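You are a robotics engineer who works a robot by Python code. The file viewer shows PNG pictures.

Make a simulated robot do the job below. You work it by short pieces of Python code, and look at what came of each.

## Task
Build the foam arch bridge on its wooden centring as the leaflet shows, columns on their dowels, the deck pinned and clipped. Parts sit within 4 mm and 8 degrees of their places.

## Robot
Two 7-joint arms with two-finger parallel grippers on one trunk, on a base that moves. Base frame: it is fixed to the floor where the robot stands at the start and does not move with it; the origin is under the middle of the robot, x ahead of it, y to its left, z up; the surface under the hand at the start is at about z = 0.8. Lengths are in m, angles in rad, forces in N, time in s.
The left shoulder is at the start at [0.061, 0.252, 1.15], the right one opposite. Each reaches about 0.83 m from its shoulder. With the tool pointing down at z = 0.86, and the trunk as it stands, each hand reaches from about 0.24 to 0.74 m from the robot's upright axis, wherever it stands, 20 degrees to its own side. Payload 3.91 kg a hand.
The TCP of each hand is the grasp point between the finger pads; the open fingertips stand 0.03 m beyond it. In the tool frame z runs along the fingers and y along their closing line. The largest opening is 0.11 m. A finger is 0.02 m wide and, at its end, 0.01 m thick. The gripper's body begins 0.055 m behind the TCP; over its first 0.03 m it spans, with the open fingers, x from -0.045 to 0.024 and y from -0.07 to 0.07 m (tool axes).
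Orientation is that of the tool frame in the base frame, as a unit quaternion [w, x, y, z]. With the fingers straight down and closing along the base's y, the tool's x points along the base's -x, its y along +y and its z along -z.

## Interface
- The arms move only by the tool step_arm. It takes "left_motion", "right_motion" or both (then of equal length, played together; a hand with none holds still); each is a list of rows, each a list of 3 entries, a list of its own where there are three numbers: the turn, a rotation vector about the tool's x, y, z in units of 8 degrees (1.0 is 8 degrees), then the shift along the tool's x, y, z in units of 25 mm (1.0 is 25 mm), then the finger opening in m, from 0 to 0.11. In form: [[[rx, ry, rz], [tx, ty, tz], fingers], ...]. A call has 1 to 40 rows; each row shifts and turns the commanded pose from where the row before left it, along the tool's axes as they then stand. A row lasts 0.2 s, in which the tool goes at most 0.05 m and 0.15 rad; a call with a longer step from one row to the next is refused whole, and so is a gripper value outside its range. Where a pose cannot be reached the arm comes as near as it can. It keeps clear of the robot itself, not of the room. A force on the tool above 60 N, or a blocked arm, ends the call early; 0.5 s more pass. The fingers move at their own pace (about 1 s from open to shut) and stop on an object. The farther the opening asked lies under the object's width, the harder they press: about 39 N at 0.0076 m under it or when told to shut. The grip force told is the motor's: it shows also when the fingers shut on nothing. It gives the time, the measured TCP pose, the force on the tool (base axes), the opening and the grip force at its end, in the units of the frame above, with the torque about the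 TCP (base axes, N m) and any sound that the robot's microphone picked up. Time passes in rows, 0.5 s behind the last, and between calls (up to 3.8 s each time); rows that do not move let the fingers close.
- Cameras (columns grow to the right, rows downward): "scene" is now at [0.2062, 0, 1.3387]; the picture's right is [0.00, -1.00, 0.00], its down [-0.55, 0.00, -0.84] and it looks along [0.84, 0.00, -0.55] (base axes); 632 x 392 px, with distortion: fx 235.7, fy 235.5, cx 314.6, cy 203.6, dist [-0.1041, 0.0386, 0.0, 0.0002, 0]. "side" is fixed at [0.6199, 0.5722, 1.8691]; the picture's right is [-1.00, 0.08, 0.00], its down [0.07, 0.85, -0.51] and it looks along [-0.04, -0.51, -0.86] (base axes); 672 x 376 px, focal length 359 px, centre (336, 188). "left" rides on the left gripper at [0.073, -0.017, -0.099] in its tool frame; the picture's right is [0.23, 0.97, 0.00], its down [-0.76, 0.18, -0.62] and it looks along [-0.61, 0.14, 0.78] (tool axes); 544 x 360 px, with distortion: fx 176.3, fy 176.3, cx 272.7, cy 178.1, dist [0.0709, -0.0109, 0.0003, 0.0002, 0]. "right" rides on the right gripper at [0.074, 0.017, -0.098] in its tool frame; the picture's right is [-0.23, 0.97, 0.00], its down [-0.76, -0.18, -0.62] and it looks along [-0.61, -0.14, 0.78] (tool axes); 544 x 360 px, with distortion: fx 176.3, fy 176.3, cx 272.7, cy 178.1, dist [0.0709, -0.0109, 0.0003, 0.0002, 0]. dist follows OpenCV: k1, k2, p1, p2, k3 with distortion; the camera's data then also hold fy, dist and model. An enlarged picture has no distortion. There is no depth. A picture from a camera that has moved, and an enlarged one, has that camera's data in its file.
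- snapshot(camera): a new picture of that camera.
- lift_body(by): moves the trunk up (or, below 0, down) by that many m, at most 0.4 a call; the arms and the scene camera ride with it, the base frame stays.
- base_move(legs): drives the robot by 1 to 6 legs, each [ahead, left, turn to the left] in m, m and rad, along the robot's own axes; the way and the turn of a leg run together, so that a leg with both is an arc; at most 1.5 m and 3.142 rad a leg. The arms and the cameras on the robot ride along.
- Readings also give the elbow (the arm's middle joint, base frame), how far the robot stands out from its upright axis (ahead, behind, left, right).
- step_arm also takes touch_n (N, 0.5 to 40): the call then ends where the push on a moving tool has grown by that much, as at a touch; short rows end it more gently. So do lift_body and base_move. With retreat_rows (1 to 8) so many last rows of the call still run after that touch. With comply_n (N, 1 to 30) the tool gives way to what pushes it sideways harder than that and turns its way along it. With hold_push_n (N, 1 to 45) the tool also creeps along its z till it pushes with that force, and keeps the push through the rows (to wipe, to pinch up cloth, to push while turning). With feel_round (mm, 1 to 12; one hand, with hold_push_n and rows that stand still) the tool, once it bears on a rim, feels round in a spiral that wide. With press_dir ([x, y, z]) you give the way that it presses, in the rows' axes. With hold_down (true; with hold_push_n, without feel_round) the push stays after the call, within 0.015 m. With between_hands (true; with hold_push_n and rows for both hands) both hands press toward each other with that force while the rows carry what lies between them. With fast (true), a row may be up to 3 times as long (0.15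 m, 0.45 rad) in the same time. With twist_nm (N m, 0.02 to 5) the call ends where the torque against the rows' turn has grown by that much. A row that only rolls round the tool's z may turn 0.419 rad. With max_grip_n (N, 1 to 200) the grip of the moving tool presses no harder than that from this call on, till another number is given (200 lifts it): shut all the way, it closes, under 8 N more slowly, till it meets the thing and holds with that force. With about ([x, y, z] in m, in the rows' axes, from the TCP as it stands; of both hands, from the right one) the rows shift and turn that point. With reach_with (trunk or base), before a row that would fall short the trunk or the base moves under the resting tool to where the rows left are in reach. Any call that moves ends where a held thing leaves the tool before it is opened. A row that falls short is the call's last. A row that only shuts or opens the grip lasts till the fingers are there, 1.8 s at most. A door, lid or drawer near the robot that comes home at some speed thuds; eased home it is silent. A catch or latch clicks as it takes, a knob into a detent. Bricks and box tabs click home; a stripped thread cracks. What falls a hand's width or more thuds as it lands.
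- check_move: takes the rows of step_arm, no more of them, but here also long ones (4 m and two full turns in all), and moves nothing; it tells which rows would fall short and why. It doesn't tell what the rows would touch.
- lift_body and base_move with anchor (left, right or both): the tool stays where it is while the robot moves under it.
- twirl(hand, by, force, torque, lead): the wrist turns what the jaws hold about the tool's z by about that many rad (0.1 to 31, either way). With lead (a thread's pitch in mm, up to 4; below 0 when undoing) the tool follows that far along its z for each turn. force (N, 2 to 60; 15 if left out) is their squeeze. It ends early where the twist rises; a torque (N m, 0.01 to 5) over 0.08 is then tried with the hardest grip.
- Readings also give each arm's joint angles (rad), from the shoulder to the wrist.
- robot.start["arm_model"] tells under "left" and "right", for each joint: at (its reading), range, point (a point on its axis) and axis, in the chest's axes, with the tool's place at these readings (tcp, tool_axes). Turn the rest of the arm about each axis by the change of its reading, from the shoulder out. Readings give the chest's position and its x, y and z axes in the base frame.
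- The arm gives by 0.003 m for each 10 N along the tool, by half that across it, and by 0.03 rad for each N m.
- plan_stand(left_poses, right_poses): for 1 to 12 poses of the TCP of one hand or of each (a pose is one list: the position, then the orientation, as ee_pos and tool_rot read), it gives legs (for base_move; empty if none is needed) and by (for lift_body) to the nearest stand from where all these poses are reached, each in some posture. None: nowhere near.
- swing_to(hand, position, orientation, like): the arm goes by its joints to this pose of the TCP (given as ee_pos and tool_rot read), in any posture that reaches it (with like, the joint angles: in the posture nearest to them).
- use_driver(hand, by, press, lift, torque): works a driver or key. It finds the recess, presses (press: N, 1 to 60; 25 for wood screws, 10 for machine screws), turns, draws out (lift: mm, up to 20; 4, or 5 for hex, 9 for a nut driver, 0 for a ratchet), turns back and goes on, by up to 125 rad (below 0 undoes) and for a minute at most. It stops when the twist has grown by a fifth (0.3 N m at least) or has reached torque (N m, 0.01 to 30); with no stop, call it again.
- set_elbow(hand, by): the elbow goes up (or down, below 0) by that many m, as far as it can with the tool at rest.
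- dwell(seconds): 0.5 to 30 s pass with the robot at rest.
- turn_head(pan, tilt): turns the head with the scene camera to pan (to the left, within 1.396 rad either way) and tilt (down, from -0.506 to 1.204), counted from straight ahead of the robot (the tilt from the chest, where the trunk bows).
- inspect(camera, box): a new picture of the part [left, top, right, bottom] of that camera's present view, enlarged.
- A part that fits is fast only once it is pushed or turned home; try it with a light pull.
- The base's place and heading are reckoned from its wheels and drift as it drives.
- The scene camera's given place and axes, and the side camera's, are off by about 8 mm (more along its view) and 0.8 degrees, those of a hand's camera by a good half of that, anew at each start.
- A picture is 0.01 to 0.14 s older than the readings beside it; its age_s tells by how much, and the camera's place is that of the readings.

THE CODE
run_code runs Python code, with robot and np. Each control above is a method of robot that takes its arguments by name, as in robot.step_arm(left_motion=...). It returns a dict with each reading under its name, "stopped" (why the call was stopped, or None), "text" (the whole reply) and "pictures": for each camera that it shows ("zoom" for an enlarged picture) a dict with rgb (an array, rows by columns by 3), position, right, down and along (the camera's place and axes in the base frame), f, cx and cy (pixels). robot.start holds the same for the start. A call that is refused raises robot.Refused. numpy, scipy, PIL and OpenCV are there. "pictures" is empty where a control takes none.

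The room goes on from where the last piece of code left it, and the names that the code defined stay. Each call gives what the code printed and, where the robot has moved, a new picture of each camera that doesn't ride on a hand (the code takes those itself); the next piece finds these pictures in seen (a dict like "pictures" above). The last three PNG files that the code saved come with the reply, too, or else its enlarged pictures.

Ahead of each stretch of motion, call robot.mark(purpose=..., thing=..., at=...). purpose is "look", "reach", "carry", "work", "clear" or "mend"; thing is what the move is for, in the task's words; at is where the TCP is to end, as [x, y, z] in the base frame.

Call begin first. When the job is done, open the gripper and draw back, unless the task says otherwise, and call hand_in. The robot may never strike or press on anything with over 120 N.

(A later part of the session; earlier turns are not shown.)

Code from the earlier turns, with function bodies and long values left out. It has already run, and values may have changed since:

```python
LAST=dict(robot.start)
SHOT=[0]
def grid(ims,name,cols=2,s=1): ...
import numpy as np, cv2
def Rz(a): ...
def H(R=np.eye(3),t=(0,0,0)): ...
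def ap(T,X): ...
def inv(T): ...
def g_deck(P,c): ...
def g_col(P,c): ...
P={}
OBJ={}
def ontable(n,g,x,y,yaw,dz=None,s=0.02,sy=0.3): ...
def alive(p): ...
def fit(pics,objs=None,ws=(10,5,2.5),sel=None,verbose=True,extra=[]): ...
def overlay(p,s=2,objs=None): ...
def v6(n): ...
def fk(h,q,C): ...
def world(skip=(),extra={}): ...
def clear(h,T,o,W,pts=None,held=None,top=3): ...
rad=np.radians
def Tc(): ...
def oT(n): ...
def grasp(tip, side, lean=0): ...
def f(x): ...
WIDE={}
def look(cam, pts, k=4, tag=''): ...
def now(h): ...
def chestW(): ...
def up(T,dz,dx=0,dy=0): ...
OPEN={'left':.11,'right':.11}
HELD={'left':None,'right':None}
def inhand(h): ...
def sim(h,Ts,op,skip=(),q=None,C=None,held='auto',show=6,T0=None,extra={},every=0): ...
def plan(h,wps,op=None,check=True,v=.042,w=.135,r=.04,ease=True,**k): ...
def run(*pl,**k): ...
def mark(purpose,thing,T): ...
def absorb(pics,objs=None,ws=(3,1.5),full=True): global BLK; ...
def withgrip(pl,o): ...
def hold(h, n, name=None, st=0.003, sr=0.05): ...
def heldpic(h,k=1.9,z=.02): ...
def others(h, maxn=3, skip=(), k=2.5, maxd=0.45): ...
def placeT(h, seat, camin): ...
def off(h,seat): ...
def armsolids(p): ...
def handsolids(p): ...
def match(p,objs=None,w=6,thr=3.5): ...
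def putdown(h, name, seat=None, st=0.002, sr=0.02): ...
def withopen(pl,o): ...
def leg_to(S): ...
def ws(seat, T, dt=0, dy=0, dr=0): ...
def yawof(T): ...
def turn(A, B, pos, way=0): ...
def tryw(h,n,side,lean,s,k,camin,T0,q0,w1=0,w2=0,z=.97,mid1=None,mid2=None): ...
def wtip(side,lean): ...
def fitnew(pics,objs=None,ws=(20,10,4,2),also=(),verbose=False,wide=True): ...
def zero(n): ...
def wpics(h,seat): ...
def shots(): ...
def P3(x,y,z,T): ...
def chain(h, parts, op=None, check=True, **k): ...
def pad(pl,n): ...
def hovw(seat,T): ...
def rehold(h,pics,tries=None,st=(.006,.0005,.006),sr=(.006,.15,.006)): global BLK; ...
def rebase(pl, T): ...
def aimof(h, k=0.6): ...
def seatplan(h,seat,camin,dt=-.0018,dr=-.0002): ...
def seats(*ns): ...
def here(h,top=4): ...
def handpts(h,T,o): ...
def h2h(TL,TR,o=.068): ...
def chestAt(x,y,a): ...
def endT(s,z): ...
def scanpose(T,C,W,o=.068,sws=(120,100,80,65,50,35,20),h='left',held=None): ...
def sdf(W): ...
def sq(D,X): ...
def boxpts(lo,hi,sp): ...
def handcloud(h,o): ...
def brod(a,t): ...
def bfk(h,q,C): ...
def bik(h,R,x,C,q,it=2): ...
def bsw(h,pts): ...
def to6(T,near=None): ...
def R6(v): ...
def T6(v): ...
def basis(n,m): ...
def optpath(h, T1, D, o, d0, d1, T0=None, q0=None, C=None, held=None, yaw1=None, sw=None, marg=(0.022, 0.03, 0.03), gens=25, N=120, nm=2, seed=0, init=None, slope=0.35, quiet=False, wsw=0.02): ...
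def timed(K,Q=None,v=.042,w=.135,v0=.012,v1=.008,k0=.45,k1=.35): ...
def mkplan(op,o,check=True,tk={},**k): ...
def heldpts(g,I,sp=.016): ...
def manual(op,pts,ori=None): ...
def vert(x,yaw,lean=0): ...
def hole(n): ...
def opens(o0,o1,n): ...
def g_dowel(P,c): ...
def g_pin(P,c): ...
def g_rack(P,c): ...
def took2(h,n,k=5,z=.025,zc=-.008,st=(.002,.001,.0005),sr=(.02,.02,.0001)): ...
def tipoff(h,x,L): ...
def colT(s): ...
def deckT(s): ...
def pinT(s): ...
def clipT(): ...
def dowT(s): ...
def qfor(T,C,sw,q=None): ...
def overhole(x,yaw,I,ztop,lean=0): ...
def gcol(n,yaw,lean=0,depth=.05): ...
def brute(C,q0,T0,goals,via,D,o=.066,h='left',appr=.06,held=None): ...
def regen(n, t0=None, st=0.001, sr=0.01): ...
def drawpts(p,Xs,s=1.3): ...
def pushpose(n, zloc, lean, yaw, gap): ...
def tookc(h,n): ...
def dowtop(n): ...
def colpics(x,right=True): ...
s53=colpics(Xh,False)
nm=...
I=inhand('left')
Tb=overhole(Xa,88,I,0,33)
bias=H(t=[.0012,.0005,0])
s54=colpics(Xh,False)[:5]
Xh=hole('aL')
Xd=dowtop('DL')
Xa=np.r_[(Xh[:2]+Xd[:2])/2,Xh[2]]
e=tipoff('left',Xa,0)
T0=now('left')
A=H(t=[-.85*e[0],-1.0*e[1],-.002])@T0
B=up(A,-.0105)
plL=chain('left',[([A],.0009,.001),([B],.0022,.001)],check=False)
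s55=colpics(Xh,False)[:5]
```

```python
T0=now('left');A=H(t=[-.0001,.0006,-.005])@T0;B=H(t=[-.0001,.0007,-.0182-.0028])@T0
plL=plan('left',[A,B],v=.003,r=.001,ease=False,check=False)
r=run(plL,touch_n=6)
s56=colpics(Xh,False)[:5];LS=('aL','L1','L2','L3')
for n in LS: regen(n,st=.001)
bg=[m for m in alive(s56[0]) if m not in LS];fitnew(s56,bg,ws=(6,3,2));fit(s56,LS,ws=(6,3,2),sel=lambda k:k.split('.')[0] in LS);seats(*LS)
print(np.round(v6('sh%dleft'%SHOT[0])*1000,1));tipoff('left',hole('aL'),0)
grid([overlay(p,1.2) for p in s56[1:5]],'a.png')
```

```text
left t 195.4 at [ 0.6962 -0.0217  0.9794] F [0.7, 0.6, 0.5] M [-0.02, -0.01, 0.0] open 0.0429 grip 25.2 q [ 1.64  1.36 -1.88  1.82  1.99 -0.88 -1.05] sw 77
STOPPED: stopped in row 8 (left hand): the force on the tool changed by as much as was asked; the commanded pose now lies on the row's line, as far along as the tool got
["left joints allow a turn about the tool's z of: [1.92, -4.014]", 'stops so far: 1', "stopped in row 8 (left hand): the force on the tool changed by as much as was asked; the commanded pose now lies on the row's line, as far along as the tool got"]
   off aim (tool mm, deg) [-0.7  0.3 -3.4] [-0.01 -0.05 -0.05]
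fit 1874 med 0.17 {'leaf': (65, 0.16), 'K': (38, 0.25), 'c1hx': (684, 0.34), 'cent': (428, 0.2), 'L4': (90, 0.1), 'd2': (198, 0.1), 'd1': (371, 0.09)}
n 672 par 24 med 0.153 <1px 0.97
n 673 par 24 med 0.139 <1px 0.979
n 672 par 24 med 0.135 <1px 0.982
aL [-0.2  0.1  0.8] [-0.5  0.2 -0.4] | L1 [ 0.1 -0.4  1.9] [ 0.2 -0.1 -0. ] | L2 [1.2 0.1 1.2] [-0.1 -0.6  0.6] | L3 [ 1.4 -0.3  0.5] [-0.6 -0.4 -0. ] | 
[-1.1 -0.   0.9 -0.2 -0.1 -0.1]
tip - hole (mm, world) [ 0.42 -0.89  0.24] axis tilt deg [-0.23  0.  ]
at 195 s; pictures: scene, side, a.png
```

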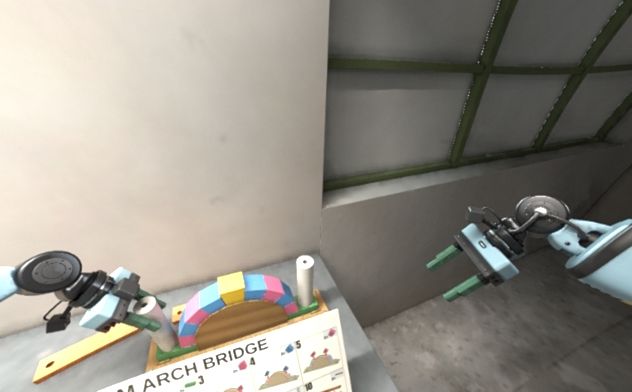

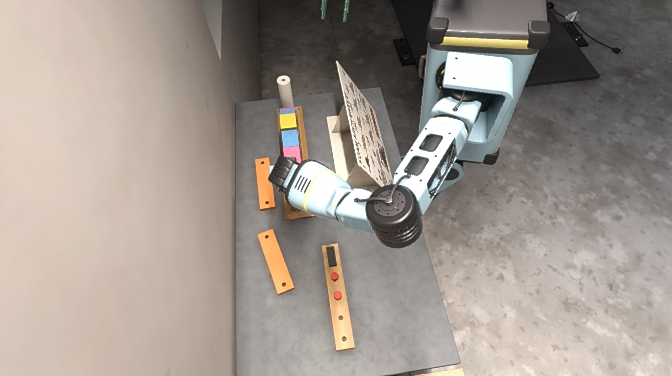

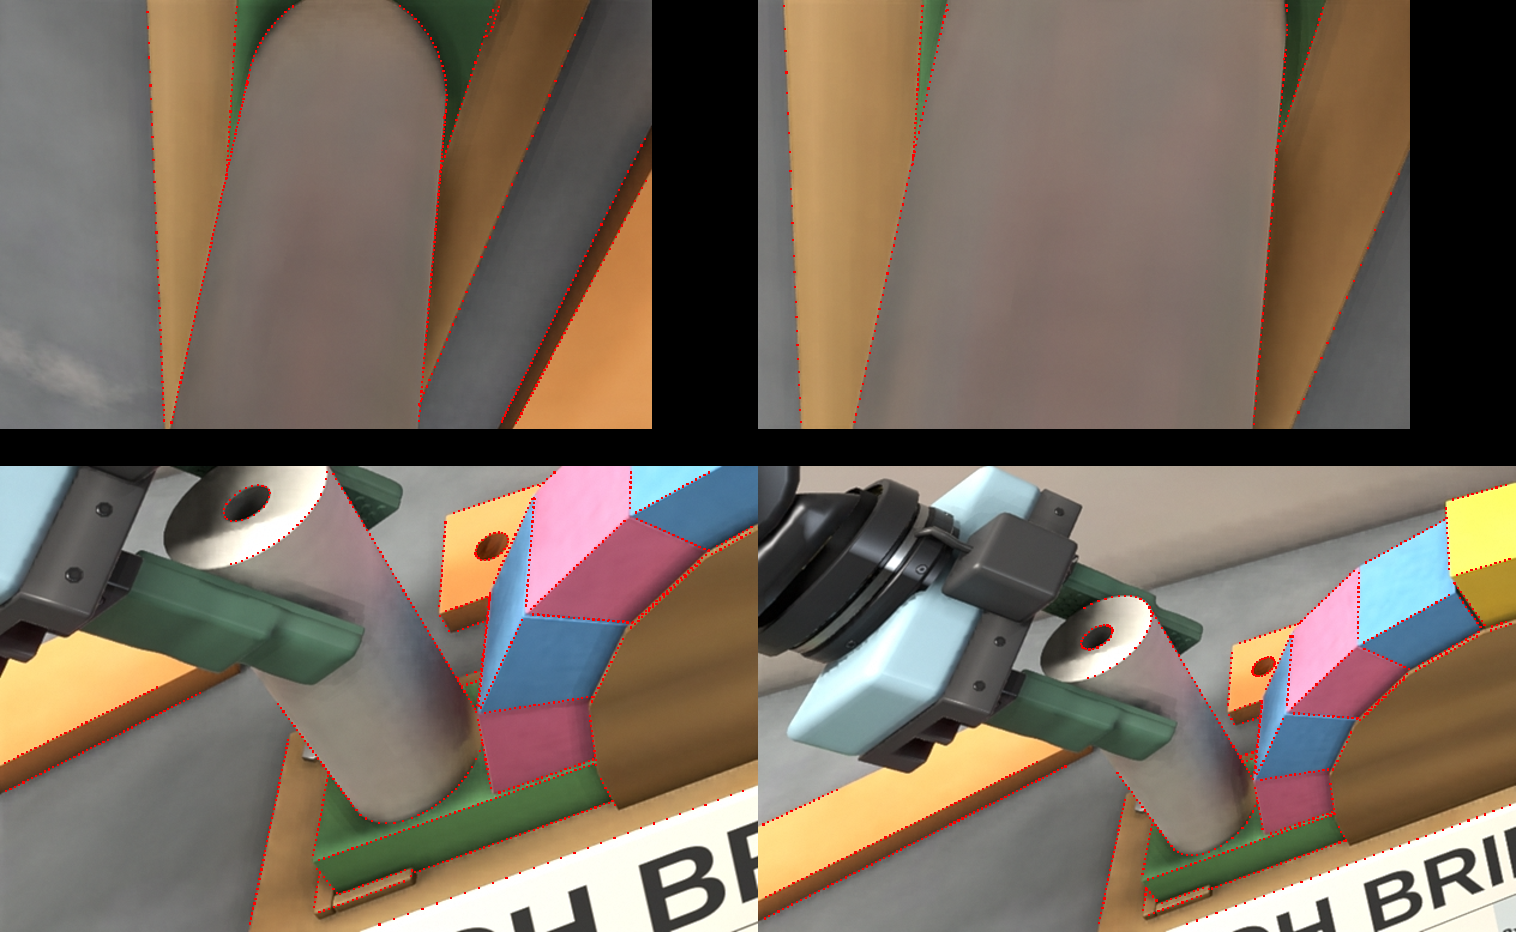

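```python
absorb(s55+s56,ws=(1.5,))
TCL=OBJ[nm]['T'](P,WIDE[SHOT[0]]['left']);EXL={'CL':(g_col,TCL)};Wd=world((),EXL);D=sdf(Wd);T0=now('left');q0=np.array(LAST['left_joint angles'])
print(np.round(oT('d1')[:3,3],4),yawof(oT('d1')),np.round(ap(inv(Tc()),oT('d1')[:3,3]),4))
def gdeck(n,side,dx,lean=0,z=.003): return oT(n)@grasp((dx,0,z+.0105*abs(np.sin(rad(lean)))),side,lean)
for side in(1,-1):
  for dx,lean in((0,0),(-.02,0),(-.04,0),(-.06,0),(-.04,-8),(-.04,8),(-.06,10),(.04,20),(.04,30),(.06,30)):
    T=gdeck('d1',side,dx,lean*side)
    o=brute(chestW(),q0,T0,[(T,96 if side>0 else 276)],[(.74,.03,1.06),(.81,-.08,1.03)],D,appr=.09)
    F,pts,_=fk('left',o['q'][0],chestW());print(side,dx,lean,'mg %.2f J%d err %.3f sw %.0f'%(o['mg'][0],o['mj'][0],o['err'][0],o['sw'][0]),[x for x in clear('left',T,.064,Wd,pts,top=30) if x[2] not in('table','d1')][:4])
```

```text
n 168504 par 1155 med 0.167 <1px 0.964
[ 0.8116 -0.107   0.802 ] 95.90964984134666 [ 0.0932 -0.1104  0.    ]
1 0 0 mg 0.61 J3 err 0.000 sw 69 [(6, 'fore', 'CL'), (14, 'tip-1', 'cent'), (19, 'body', 'cent'), (23, 'body', 'L2')]
1 -0.02 0 mg 0.62 J3 err 0.000 sw 69 [(12, 'fore', 'CL'), (15, 'tip-1', 'cent'), (20, 'body', 'cent'), (24, 'body', 'L3')]
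1 -0.04 0 mg 0.62 J3 err 0.000 sw 70 [(16, 'tip-1', 'cent'), (19, 'fore', 'CL'), (21, 'body', 'cent'), (25, 'body', 'L3')]
1 -0.06 0 mg 0.63 J3 err 0.000 sw 70 [(17, 'tip-1', 'cent'), (22, 'body', 'cent'), (22, 'fore2', 'K'), (26, 'fore', 'CL')]
1 -0.04 -8 mg 0.60 J3 err 0.000 sw 69 [(16, 'tip-1', 'cent'), (17, 'fore', 'K'), (21, 'body', 'cent'), (23, 'fore', 'L4')]
1 -0.04 8 mg 0.65 J3 err 0.000 sw 70 [(7, 'fore', 'CL'), (16, 'tip-1', 'cent'), (20, 'body', 'cent'), (24, 'body', 'L3')]
1 -0.06 10 mg 0.66 J3 err 0.000 sw 71 [(10, 'fore', 'CL'), (17, 'tip-1', 'cent'), (21, 'body', 'cent'), (25, 'body', 'L3')]
1 0.04 20 mg 0.69 J3 err 0.000 sw 69 [(12, 'tip-1', 'cent'), (14, 'fore', 'CL'), (21, 'body', 'L1'), (22, 'body', 'L2')]
1 0.04 30 mg 0.67 J5 err 0.000 sw 70 [(12, 'tip-1', 'cent'), (21, 'body', 'L1'), (22, 'body', 'L2'), (23, 'body', 'CL')]
1 0.06 30 mg 0.65 J5 err 0.000 sw 69 [(11, 'tip-1', 'cent'), (23, 'body', 'CL'), (31, 'body', 'L1'), (31, 'fin-1', 'aL')]
-1 0 0 mg 0.53 J7 err 0.000 sw 77 [(0, 'fore', 'CL'), (14, 'tip1', 'cent'), (19, 'body', 'cent'), (23, 'body', 'L2')]
-1 -0.02 0 mg 0.53 J7 err 0.000 sw 78 [(5, 'fore', 'CL'), (15, 'tip1', 'cent'), (20, 'body', 'cent'), (24, 'body', 'L3')]
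-1 -0.04 0 mg 0.53 J7 err 0.000 sw 78 [(11, 'fore', 'CL'), (16, 'tip1', 'cent'), (21, 'body', 'cent'), (25, 'body', 'L3')]
-1 -0.06 0 mg 0.53 J7 err 0.000 sw 79 [(17, 'tip1', 'cent'), (19, 'fore', 'CL'), (21, 'fore2', 'K'), (22, 'body', 'cent')]
-1 -0.04 -8 mg 0.50 J7 err 0.000 sw 80 [(14, 'fore', 'K'), (16, 'tip1', 'cent'), (18, 'fore', 'L4'), (21, 'body', 'cent')]
-1 -0.04 8 mg 0.58 J7 err 0.000 sw 77 [(2, 'fore', 'CL'), (16, 'tip1', 'cent'), (20, 'body', 'cent'), (24, 'body', 'L3')]
-1 -0.06 10 mg 0.59 J7 err 0.000 sw 78 [(5, 'fore', 'CL'), (17, 'tip1', 'cent'), (21, 'body', 'cent'), (25, 'body', 'L3')]
-1 0.04 20 mg 0.77 J3 err 0.000 sw 72 [(12, 'tip1', 'cent'), (13, 'fore', 'CL'), (21, 'body', 'L1'), (22, 'body', 'L2')]
-1 0.04 30 mg 0.71 J5 err 0.000 sw 72 [(12, 'tip1', 'cent'), (21, 'body', 'L1'), (22, 'body', 'L2'), (23, 'body', 'CL')]
-1 0.06 30 mg 0.68 J5 err 0.000 sw 71 [(11, 'tip1', 'cent'), (23, 'body', 'CL'), (31, 'body', 'L1'), (31, 'fin1', 'aL')]
at 195 s; pictures: none, as the robot has not moved
```

```python
Tg=gdeck('d1',1,.045,28);Tpre=H(t=[0,.006,.03])@Tg
op=optpath('left',Tpre,D,.068,[0,.05,.008],[0.0,.012,.03],gens=35,marg=(.03,.028,.035),slope=.3,nm=2);print(np.round(op['K'],3))
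plL=mkplan(op,opens(.068,.066,9),held=None,extra=EXL,show=12,tk=dict(v=.032,v0=.01,k0=.3,v1=.007,k1=.3))
sim('left',[up(Tg,.015),Tg],.066,held=None,extra=EXL,q=op['q'],T0=Tpre,show=12)
I=inv(Tg)@oT('d1');Dd=sdf(world(('d1',),EXL));Tp=deckT(1)@inv(I)
op2=optpath('left',up(Tp,.018),Dd,.05,[0.003,0.01,.05],[0,0,.015],T0=Tg,q0=op['q'],held=heldpts(g_deck,I),gens=25,marg=(.03,.028,.035),nm=2,slope=.3);print(np.round(op2['K'],3))
```

```text
cost 9.8 {'pen': 0.01, 'rows': 7.48, 'len': 0.3, 'turn': 0.17, 'sw': 67.44, 'mg': 0.65, 'arm': 35.67, 'armend': 43.27, 'body': 17.94} q [ 1.44  0.95 -1.91  1.21  2.17 -0.75 -1.21]
[[ 0.696 -0.023  0.979  1.542  0.572  0.009]
 [ 0.696  0.01   0.984  1.542  0.572  0.009]
 [ 0.696  0.043  0.99   1.542  0.572  0.009]
 [ 0.763  0.065  0.953  1.571  0.532  0.007]
 [ 0.827 -0.003  0.908  1.664  0.495  0.013]
 [ 0.806 -0.026  0.906  1.674  0.489  0.   ]
 [ 0.806 -0.034  0.886  1.674  0.489  0.   ]
 [ 0.806 -0.042  0.866  1.674  0.489  0.   ]]
left 14 rows; ik err 0.0000, limit margin 0.65 (J3 row 10), max dq 0.13, swivel [76, 77, 74, 71, 69, 68, 67] 67 q [ 1.44  0.95 -1.91  1.21  2.17 -0.75 -1.21]
    tip/CL 11@0, tip/d1 19@13, body/CL 21@0, tip/cent 25@13, back/CL 28@0, body/wall 32@8, fin/L1 32@12, fin/CL 33@13, tip/table 33@13, fin/L2 34@11, body/L2 34@13, tip/aL 36@13
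    every row is in reach
left 2 rows; ik err 0.0000, limit margin 0.66 (J5 row 1), max dq 0.04, swivel [66, 66] 66 q [ 1.36  0.89 -1.89  1.13  2.21 -0.72 -1.27]
    tip/table 3@1, tip/d1 8@1, tip/cent 11@1, body/L1 22@1, body/CL 23@0, body/L2 23@1, fore/CL 27@1, fin/L1 31@0, fin/aL 31@1, fin/CL 33@0
cost 10.2 {'pen': 0.0, 'rows': 8.37, 'len': 0.33, 'turn': 0.05, 'sw': 82.73, 'mg': 0.57, 'arm': 25.81, 'armend': 129.85, 'body': 19.25} q [ 1.93  1.35 -1.94  1.94  1.88 -1.03 -0.7 ]
[[ 0.806 -0.048  0.836  1.674  0.489  0.   ]
 [ 0.808 -0.042  0.869  1.674  0.489  0.   ]
 [ 0.81  -0.035  0.903  1.674  0.489  0.   ]
 [ 0.823 -0.036  0.993  1.653  0.489  0.006]
 [ 0.768 -0.039  1.076  1.652  0.493 -0.001]
 [ 0.698 -0.044  1.081  1.623  0.489  0.   ]
 [ 0.698 -0.044  1.071  1.623  0.489  0.   ]
 [ 0.698 -0.044  1.061  1.623  0.489  0.   ]]
at 195 s; pictures: scene, side
```

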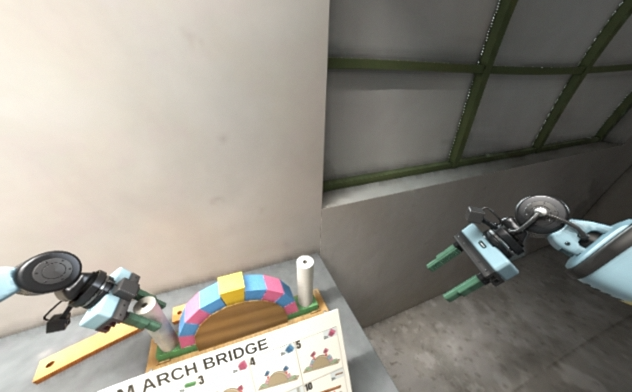

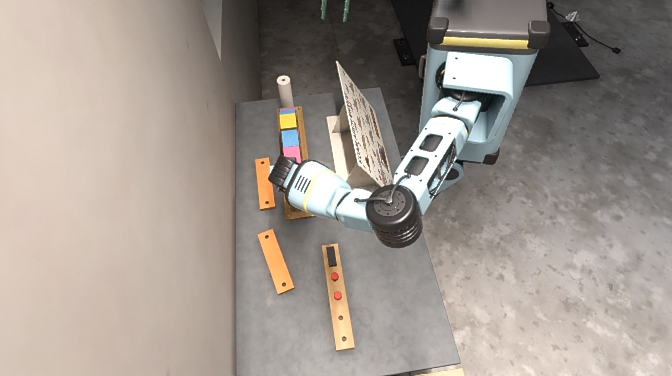

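```python
print([clear('left',T,.068,{'CL':Wd['CL']},top=4)[0][0] for T in plL['Ts'][:10]])
op=optpath('left',Tpre,D,.068,[0,.058,.008],[0.0,.012,.03],gens=25,marg=(.032,.028,.035),slope=.3,nm=2,init=op['X'])
plL=mkplan(op,opens(.068,.068,9),held=None,extra=EXL,show=12,tk=dict(v=.03,v0=.01,k0=.3,v1=.007,k1=.3))
putdown('left','CL',colT(1),st=.001,sr=.006)
mark('clear','second white column',H(t=[0,.058,.008])@T0)
r=robot.step_arm(left_motion=[[[0,0,0],[0,0,0],.068]]);OPEN.update(left=.068)
mark('reach','first orange deck plank',Tg)
r=run(plL)
s57=[heldpic('left',1.6,.04)]+others('left',3,k=2.2)+look('scene',[oT('CL')[:3,3]+[0,0,.09]],4)+look('side',['d1'],6)
fitnew(s57,ws=(10,5,2),also=('CL',));print(np.round(v6('sh%dleft'%SHOT[0])*1000,1));seats('CL');print(here('left'))
d=inv(Tpre)@now('left');print(np.round((now('left')[:3,3]-Tpre[:3,3])*1000,1))
grid([overlay(p,1.2) for p in s57],'a.png')
```

```text
[11, 11, 15, 26, 30, 32, 32, 39, 32, 33]
cost 10.0 {'pen': 0.03, 'rows': 7.68, 'len': 0.31, 'turn': 0.17, 'sw': 67.15, 'mg': 0.64, 'arm': 35.0, 'armend': 43.27, 'body': 17.94} q [ 1.44  0.95 -1.92  1.21  2.18 -0.75 -1.21]
left 14 rows; ik err 0.0000, limit margin 0.64 (J3 row 10), max dq 0.13, swivel [76, 76, 74, 71, 69, 68, 67] 67 q [ 1.44  0.95 -1.92  1.21  2.18 -0.75 -1.21]
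    tip/CL 11@0, tip/d1 20@13, body/CL 21@0, tip/cent 24@13, back/CL 28@0, fin/L1 31@12, fin/CL 32@13, body/wall 33@8, fin/L2 33@11, tip/table 33@13, body/L2 34@13, tip/aL 35@13
    every row is in reach
left t 200.0 at [ 0.8045 -0.0394  0.865 ] F [0.1, -0.2, 0.9] M [0.0, 0.01, 0.04] open 0.0682 grip 0.0 q [ 1.43  0.96 -1.9   1.22  2.16 -0.75 -1.21] sw 68
["left joints allow a turn about the tool's z of: [1.745, -4.538]", 'stops so far: 1']
   off aim (tool mm, deg) [ 3.2 -0.8 -0.1] [-0.07 -0.02  0.17]
fit 2879 med 0.19 {'leaf': (45, 0.15), 'CL': (433, 0.17), 'aL': (414, 0.2), 'K': (35, 0.29), 'L1': (233, 0.34), 'cent': (765, 0.26), 'L4': (57, 0.19), 'L2': (74, 0.29), 'd2': (178, 0.13), 'd1': (550, 0.12), 'L3': (95, 0.34)}
[-1.6  0.8 -0.1  1.1  1.  -1.1]
CL [-0.6  0.1  0.7] [ 0.  0. -0.] | 
[(44, 'fore2', 'CL'), (45, 'wrist', 'CL'), (53, 'wrist', 'wall'), (56, 'fore2', 'wall')]
[-0.2  1.5 -0.7]
at 200 s; pictures: scene, side, a.png
```

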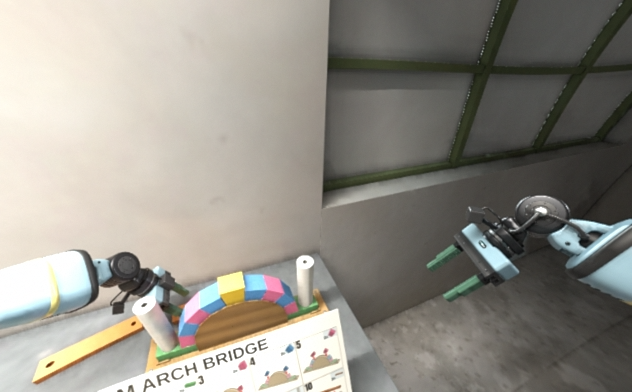

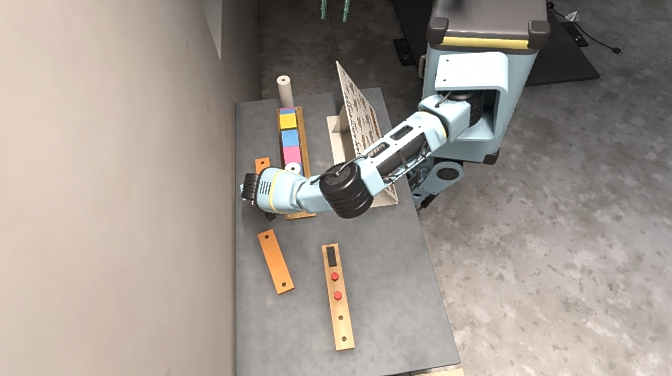

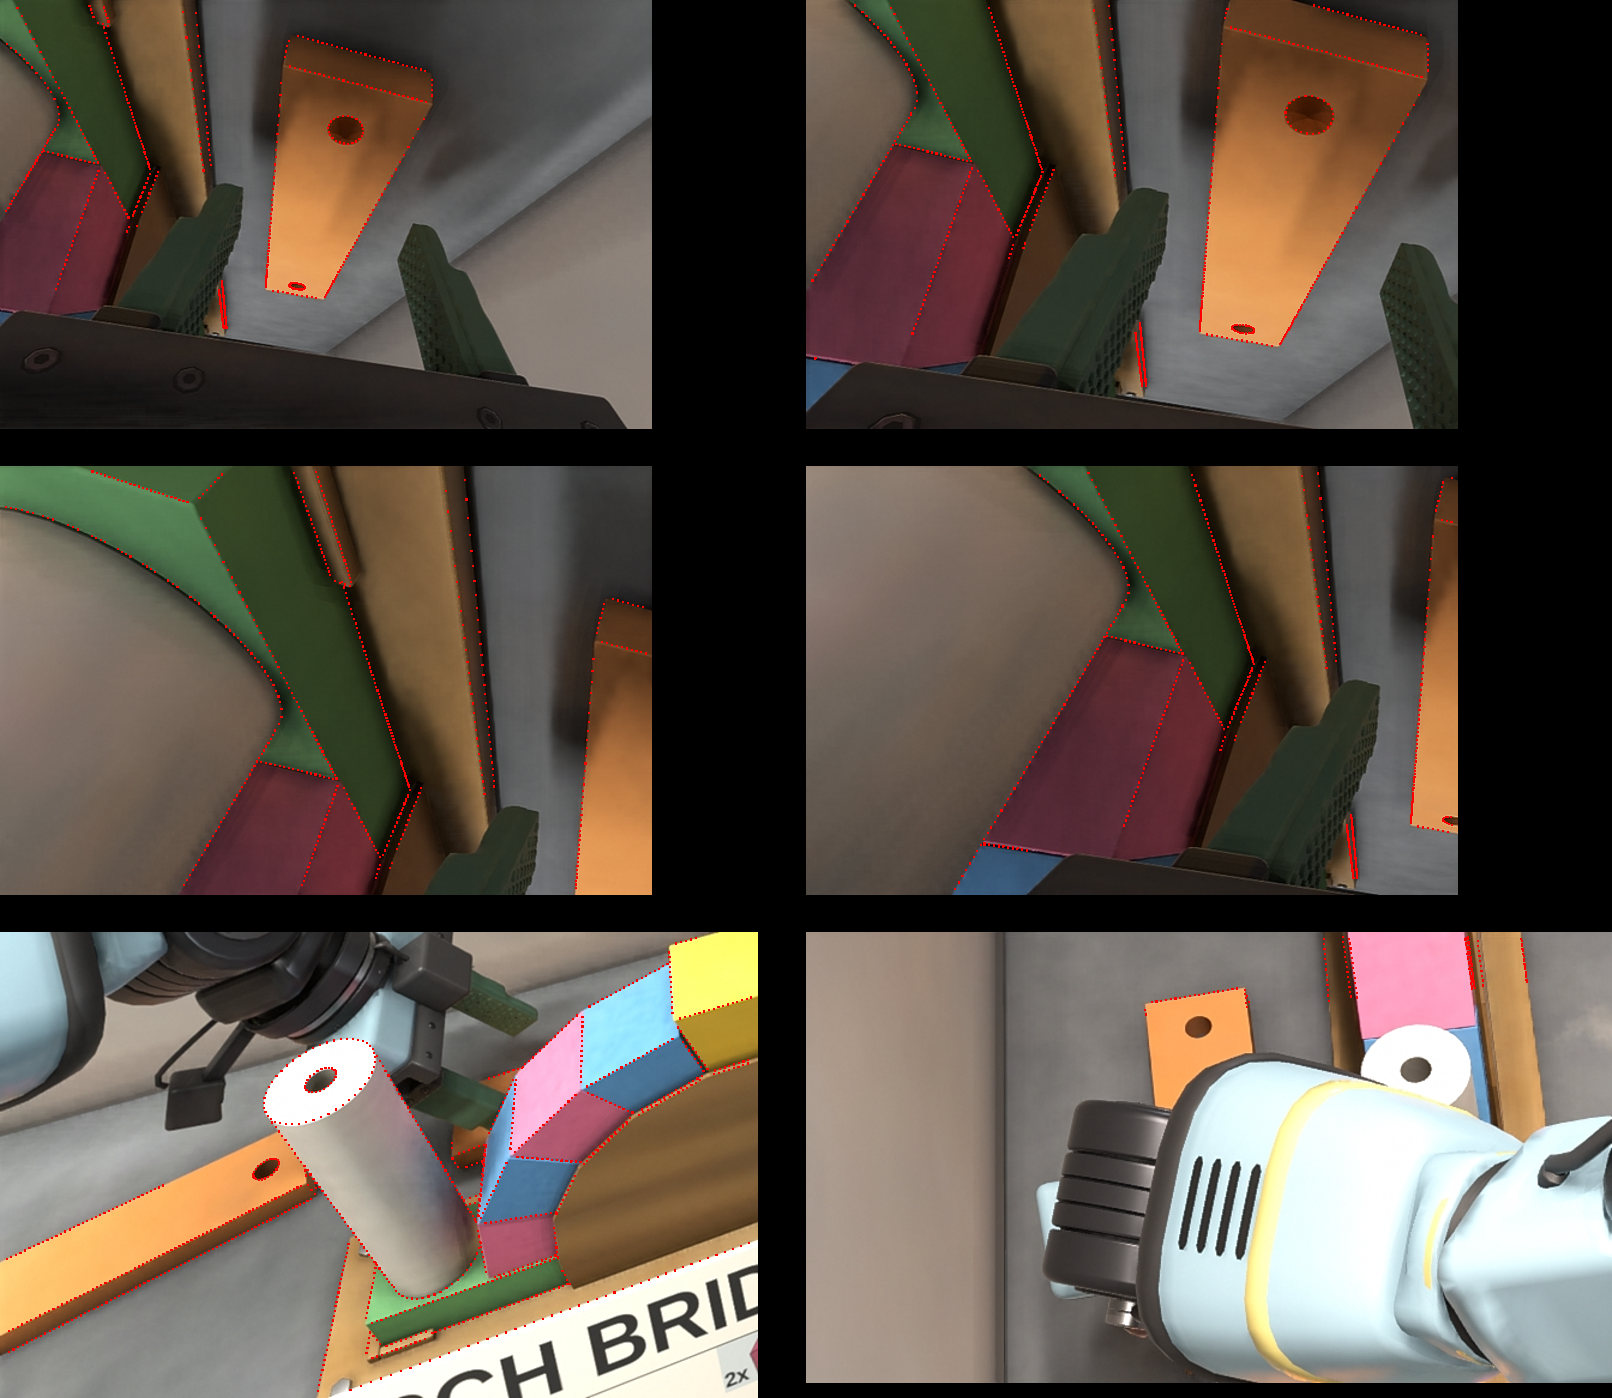

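```python
absorb(s57,ws=(1.5,))
Tg=gdeck('d1',1,.045,28,z=.0025)
plL=plan('left',[up(Tg,.012,0,.002),Tg],v=.008,r=.004,op=.066,held=None,show=6)
r=run(withgrip(plL,0.0),max_grip_n=26)
def tookd(h,n):
    s=[heldpic(h,1.5,.03)]+look(h,[ap(oT(n),[np.sign((inv(oT(n))@now(h))[0,0])*.085,0,.015])],3)+others(h,2,skip=(n,),k=2.2)
    bg=[m for m in alive(s[0]) if m!=n and not OBJ[m].get('held')]
    try: fitnew(s,bg,ws=(8,4,2))
    except Exception as e: print('no background',e);zero('sh%d%s'%(SHOT[0],h))
    nm=hold(h,n,st=(.002,.003,.001),sr=(.01,.01,.02))
    b=fit(s,[nm],ws=(12,6,3,2),sel=lambda k:k.startswith(nm+'.'));T=inhand(h)
    print('moved by grip',np.round(v6(nm)*1000,1),'shot',np.round(v6('sh%d%s'%(SHOT[0],h))*1000,1));print(np.round(T,4))
    grid([overlay(p,1.2) for p in s],'a.png');return s,nm
s58,nm=tookd('left','d1');print(here('left'))
```

```text
n 171359 par 1173 med 0.167 <1px 0.964
left 6 rows; ik err 0.0000, limit margin 0.66 (J5 row 5), max dq 0.02, swivel [67, 67, 67, 67, 67, 66] 66 q [ 1.36  0.89 -1.88  1.13  2.2  -0.73 -1.26]
    tip/table 2@5, tip/d1 8@2, tip/cent 11@3, body/L1 22@4, body/L2 22@5, body/CL 23@0
    every row is in reach
left t 202.6 at [ 0.8051 -0.0487  0.8363] F [0.1, 0.3, 0.5] M [-0.06, 0.02, 0.02] open 0.049 grip 22.6 q [ 1.35  0.89 -1.87  1.13  2.18 -0.74 -1.25] sw 68
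["left joints allow a turn about the tool's z of: [1.745, -4.538]", 'stops so far: 1']
   off aim (tool mm, deg) [-0.6 -0.5 -0.2] [ 0.04  0.1  -0.09]
fit 926 med 0.26 {'CL': (114, 0.1), 'L1': (110, 0.26), 'aL': (330, 0.23), 'cent': (372, 0.34)}
n 537 par 6 med 0.303 <1px 0.849
n 560 par 6 med 0.26 <1px 0.887
n 555 par 6 med 0.194 <1px 0.901
n 540 par 6 med 0.172 <1px 0.969
moved by grip [-0.1 -0.5  0.2 -1.8  2.4 -2. ] shot [-1.   1.2  0.5  1.7 -0.4  0.7]
[[ 0.8847  0.0034 -0.4662 -0.0349]
 [ 0.0016 -1.     -0.0043 -0.    ]
 [-0.4662  0.0031 -0.8847  0.0572]
 [ 0.      0.      0.      1.    ]]
[(26, 'fore', 'CL'), (38, 'wrist', 'CL'), (52, 'wrist', 'wall'), (55, 'fore2', 'wall')]
at 203 s; pictures: scene, side, a.png
```

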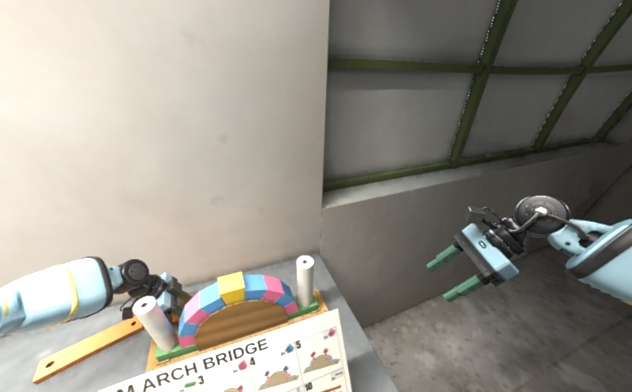

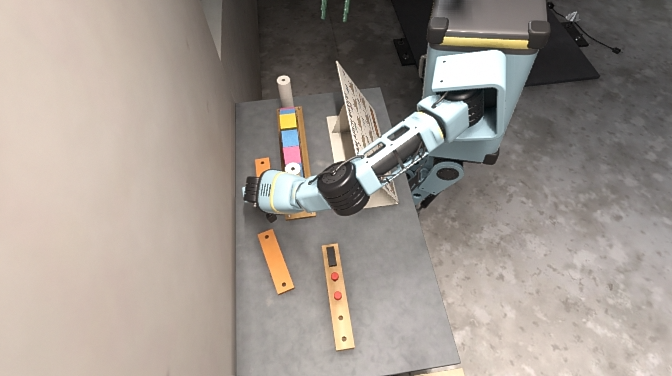

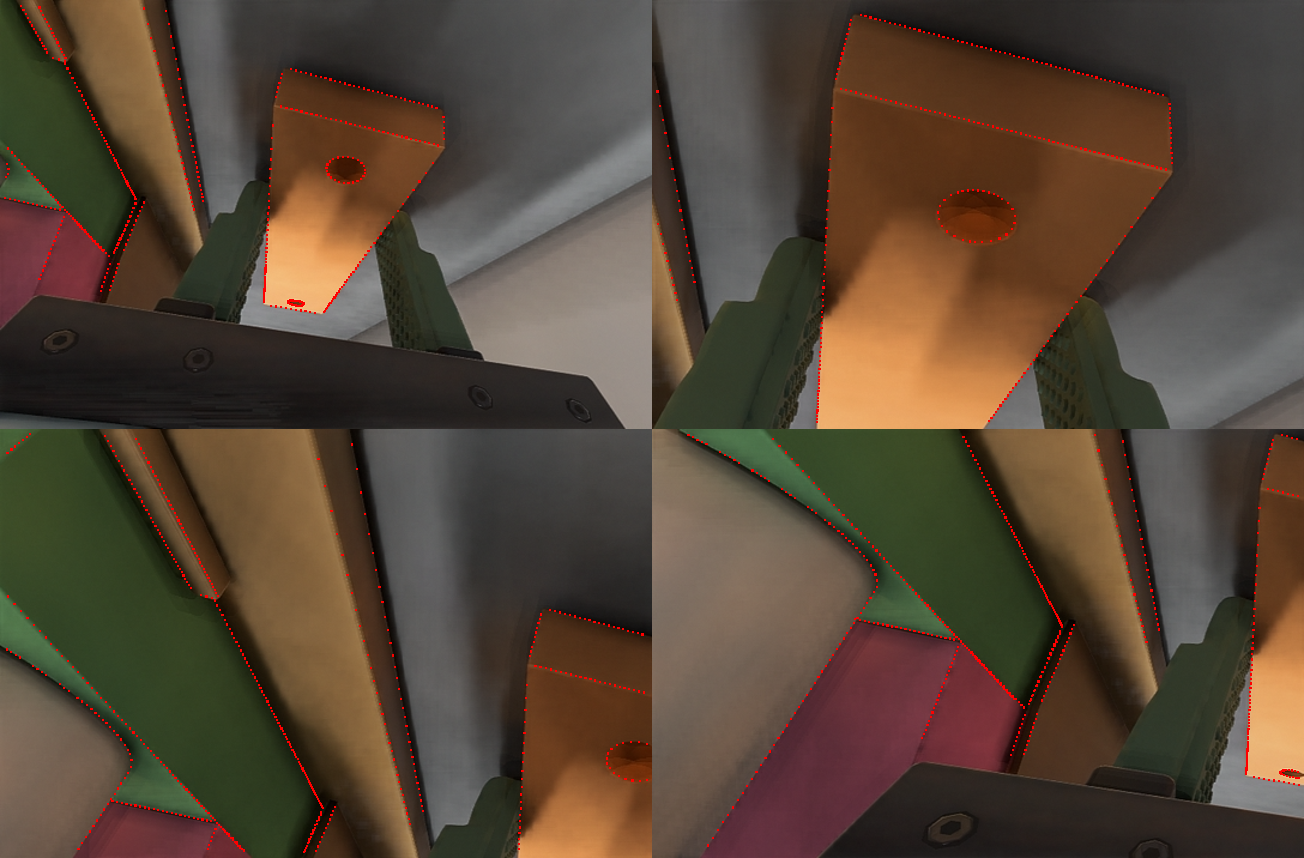

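```python
absorb(s58,ws=(1.5,))
def coltop(n): return ap(oT(n),[0,0,P['ch']])
def deckseat(s):
    a,b=(coltop('CL'),coltop('CR')) if s>0 else (coltop('CR'),coltop('CL'));u=a-b;u[2]=0;u/=np.linalg.norm(u)
    z=(a[2]+ap(oT('K'),[0,0,P['kh']])[2])/2;c=a-u*.0825;c[2]=z;return H(Rz(np.arctan2(u[1],u[0])),c)
print([np.round(ap(inv(Tc()),x)*1000,1) for x in(coltop('CL'),coltop('CR'),ap(oT('K'),[0,0,P['kh']]))])
I=inhand('left');Dd=sdf(world());sDL=deckseat(1);Tp=placeT('left',sDL,False)
op=optpath('left',up(Tp,.022),Dd,.05,[0.004,0.012,.05],[0,0,.016],held=heldpts(g_deck,I),gens=30,marg=(.038,.03,.035),nm=2,slope=.3);print(np.round(op['K'],3))
plL=mkplan(op,0.0,show=12,tk=dict(v=.028,v0=.01,k0=.3,v1=.006,k1=.3))
assert op['info']['pen']<3
mark('carry','first orange deck plank',Tp)
r=run(plL)
def deckpics(seat,h='left'):
    s=[heldpic(h,1.5,.03)]+look(h,[ap(seat,[.08,0,.02])],3)+look(h,[ap(seat,[-.08,0,.02])],4)+look('scene',[ap(seat,[.06,0,.02]),ap(seat,[-.08,0,.02])],5)+look('side',[ap(seat,[-.04,0,.02])],6);return s
s59=deckpics(sDL);bg=[m for m in alive(s59[0]) if not OBJ[m].get('held')]
fitnew(s59,bg,ws=(10,5,2));print(np.round(v6('sh%dleft'%SHOT[0])*1000,1));off('left',sDL)
grid([overlay(p,1.2) for p in s59],'a.png')
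```

```text
n 172825 par 1185 med 0.167 <1px 0.963
[array([184.5,   0.2, 206.8]), array([-185.3,   -1.1,  206.6]), array([ -0.1,   0.4, 206.3])]
cost 10.4 {'pen': 0.0, 'rows': 8.59, 'len': 0.34, 'turn': 0.05, 'sw': 83.53, 'mg': 0.57, 'arm': 24.56, 'armend': 134.09, 'body': 19.8} q [ 1.91  1.34 -1.91  1.94  1.88 -1.05 -0.68]
[[ 0.806 -0.05   0.836  1.675  0.487  0.003]
 [ 0.809 -0.042  0.869  1.675  0.487  0.003]
 [ 0.812 -0.034  0.903  1.675  0.487  0.003]
 [ 0.818 -0.035  0.993  1.655  0.487  0.001]
 [ 0.775 -0.046  1.084  1.649  0.487 -0.002]
 [ 0.698 -0.046  1.086  1.63   0.485  0.005]
 [ 0.698 -0.046  1.075  1.63   0.485  0.005]
 [ 0.698 -0.046  1.065  1.63   0.485  0.005]]
left 17 rows; ik err 0.0000, limit margin 0.57 (J4 row 14), max dq 0.11, swivel [67, 69, 71, 74, 78, 82, 84, 84, 83] 83 q [ 1.91  1.34 -1.91  1.94  1.88 -1.05 -0.68]
    held/table 5@0, tip/table 8@0, tip/cent 21@0, held/CL 22@16, held/K 22@16, body/L1 24@0, body/CL 24@0, body/L2 24@0, fore/CL 30@0, held/cent 30@0, tip/CL 30@16, body/wall 35@5
    every row is in reach
left t 204.8 at [ 0.8122 -0.0339  0.9866] F [-0.6, -1.1, -0.4] M [-0.02, -0.01, 0.02] open 0.0252 grip 0.0 q [ 1.68  1.08 -1.88  1.39  2.06 -0.96 -1.04] sw 75
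STOPPED: stopped in row 9 (left hand): the held thing left the tool; the commanded pose is now the measured one
["left joints allow a turn about the tool's z of: [1.92, -4.189]", 'stops so far: 1', 'stopped in row 9 (left hand): the held thing left the tool; the commanded pose is now the measured one']
   off aim (tool mm, deg) [ 41.5 115.2  66. ] [-1.32 -0.08 -1.45]
fit 2083 med 0.21 {'CL': (199, 0.16), 'R4': (119, 0.18), 'R3': (126, 0.27), 'aL': (12, 0.17), 'K': (193, 0.16), 'aR': (21, 0.43), 'R1': (13, 0.51), 'CR': (16, 0.05), 'L1': (47, 0.4), 'cent': (592, 0.34), 'L4': (232, 0.1), 'L2': (158, 0.32), 'd2': (110, 0.1), 'R2': (25, 0.39), 'L3': (220, 0.16)}
[ 0.1 -0.6  1.1  0.5  0.4 -1.3]
part vs seat: mm [   5.61 -116.41  -57.28] deg [-0.44  0.05  1.96]
at 206 s; pictures: scene, side, a.png
```

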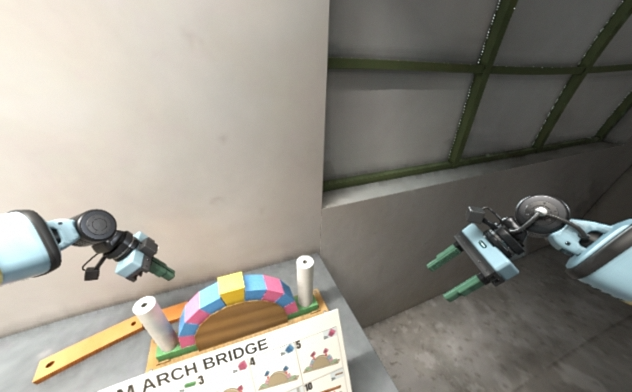

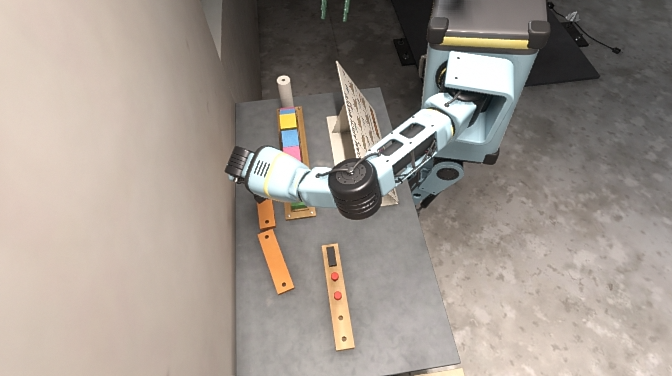

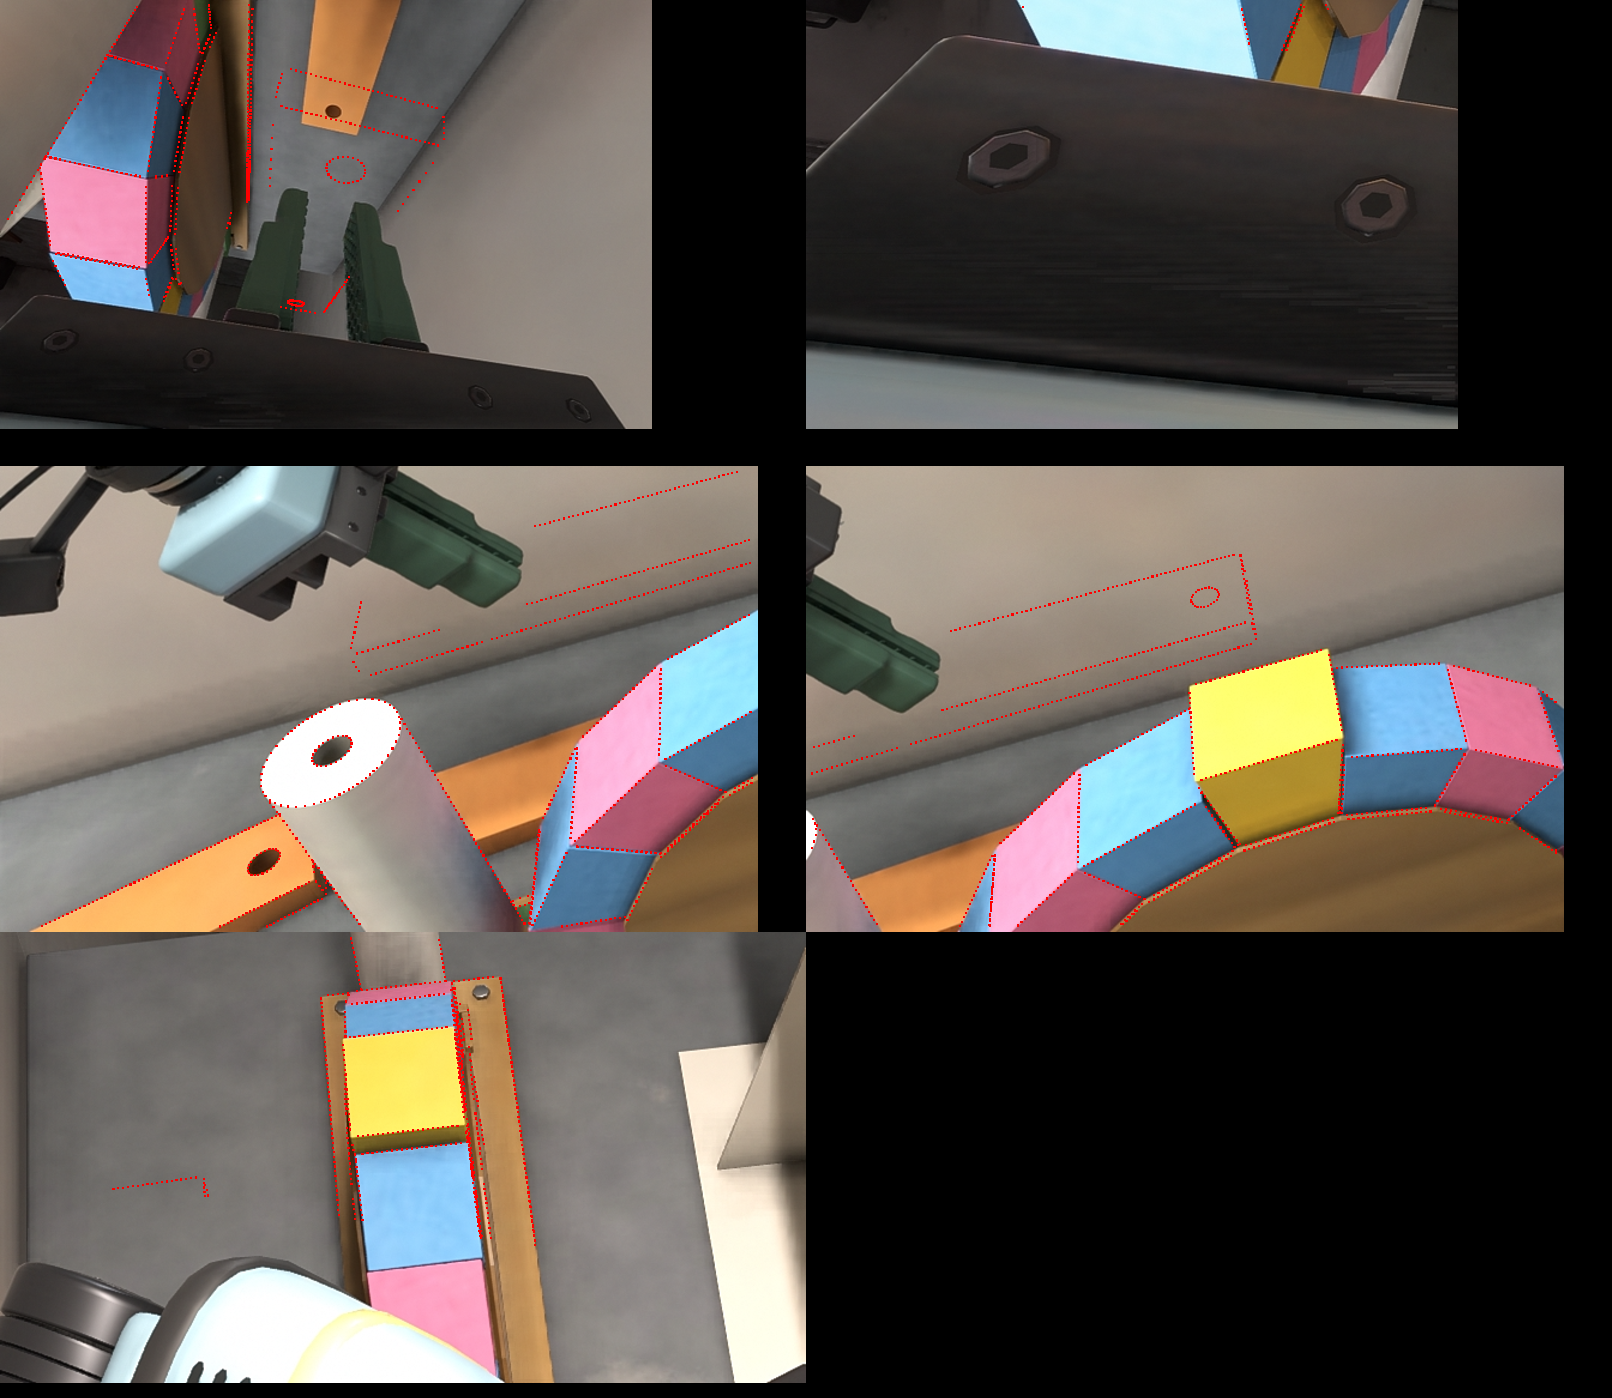

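```python
print(LAST['text'][-600:])
OBJ['d1h']['t1']=SHOT[0];HELD['left']=None
ontable('d3',g_deck,.805,-.035,rad(96));OBJ['d3']['t0']=SHOT[0]
sp=look('left',[(.805,-.05,.81)],2)+look('left',[(.805,.03,.81)],3)+look('side',[(.80,.05,.81)],6)+look('scene',[(.80,0,.81)],5)
grid([overlay(p,1.3) for p in [WIDE[SHOT[0]]['left']]+sp],'a.png')
```

```text
_force: 0.0
right_joint angles: [1.257, 1.103, -1.091, 1.721, -1.141, 1.346, -1.096]
right_elbow: [0.1806, -0.7954, 1.2015]
left joints allow a turn about the tool's z of: [1.92, -4.189]
trunk travel left (down, up): [-0.514, 0.0]
robot x, y, heading: [0.2029, -0.2335, -0.335]
stands out: [0.56, 0.28, 0.601, 0.611]
chest position: [0.1821, -0.2299, 1.2624]
chest axes: [[0.9375, -0.3265, -0.1206], [0.3288, 0.9444, -0.0003], [0.114, -0.0394, 0.9927]]
head pan, tilt: [0.0, 0.578]
stops so far: 1
stopped in row 9 (left hand): the held thing left the tool; the commanded pose is now the measured one
at 206 s; pictures: a.png
```

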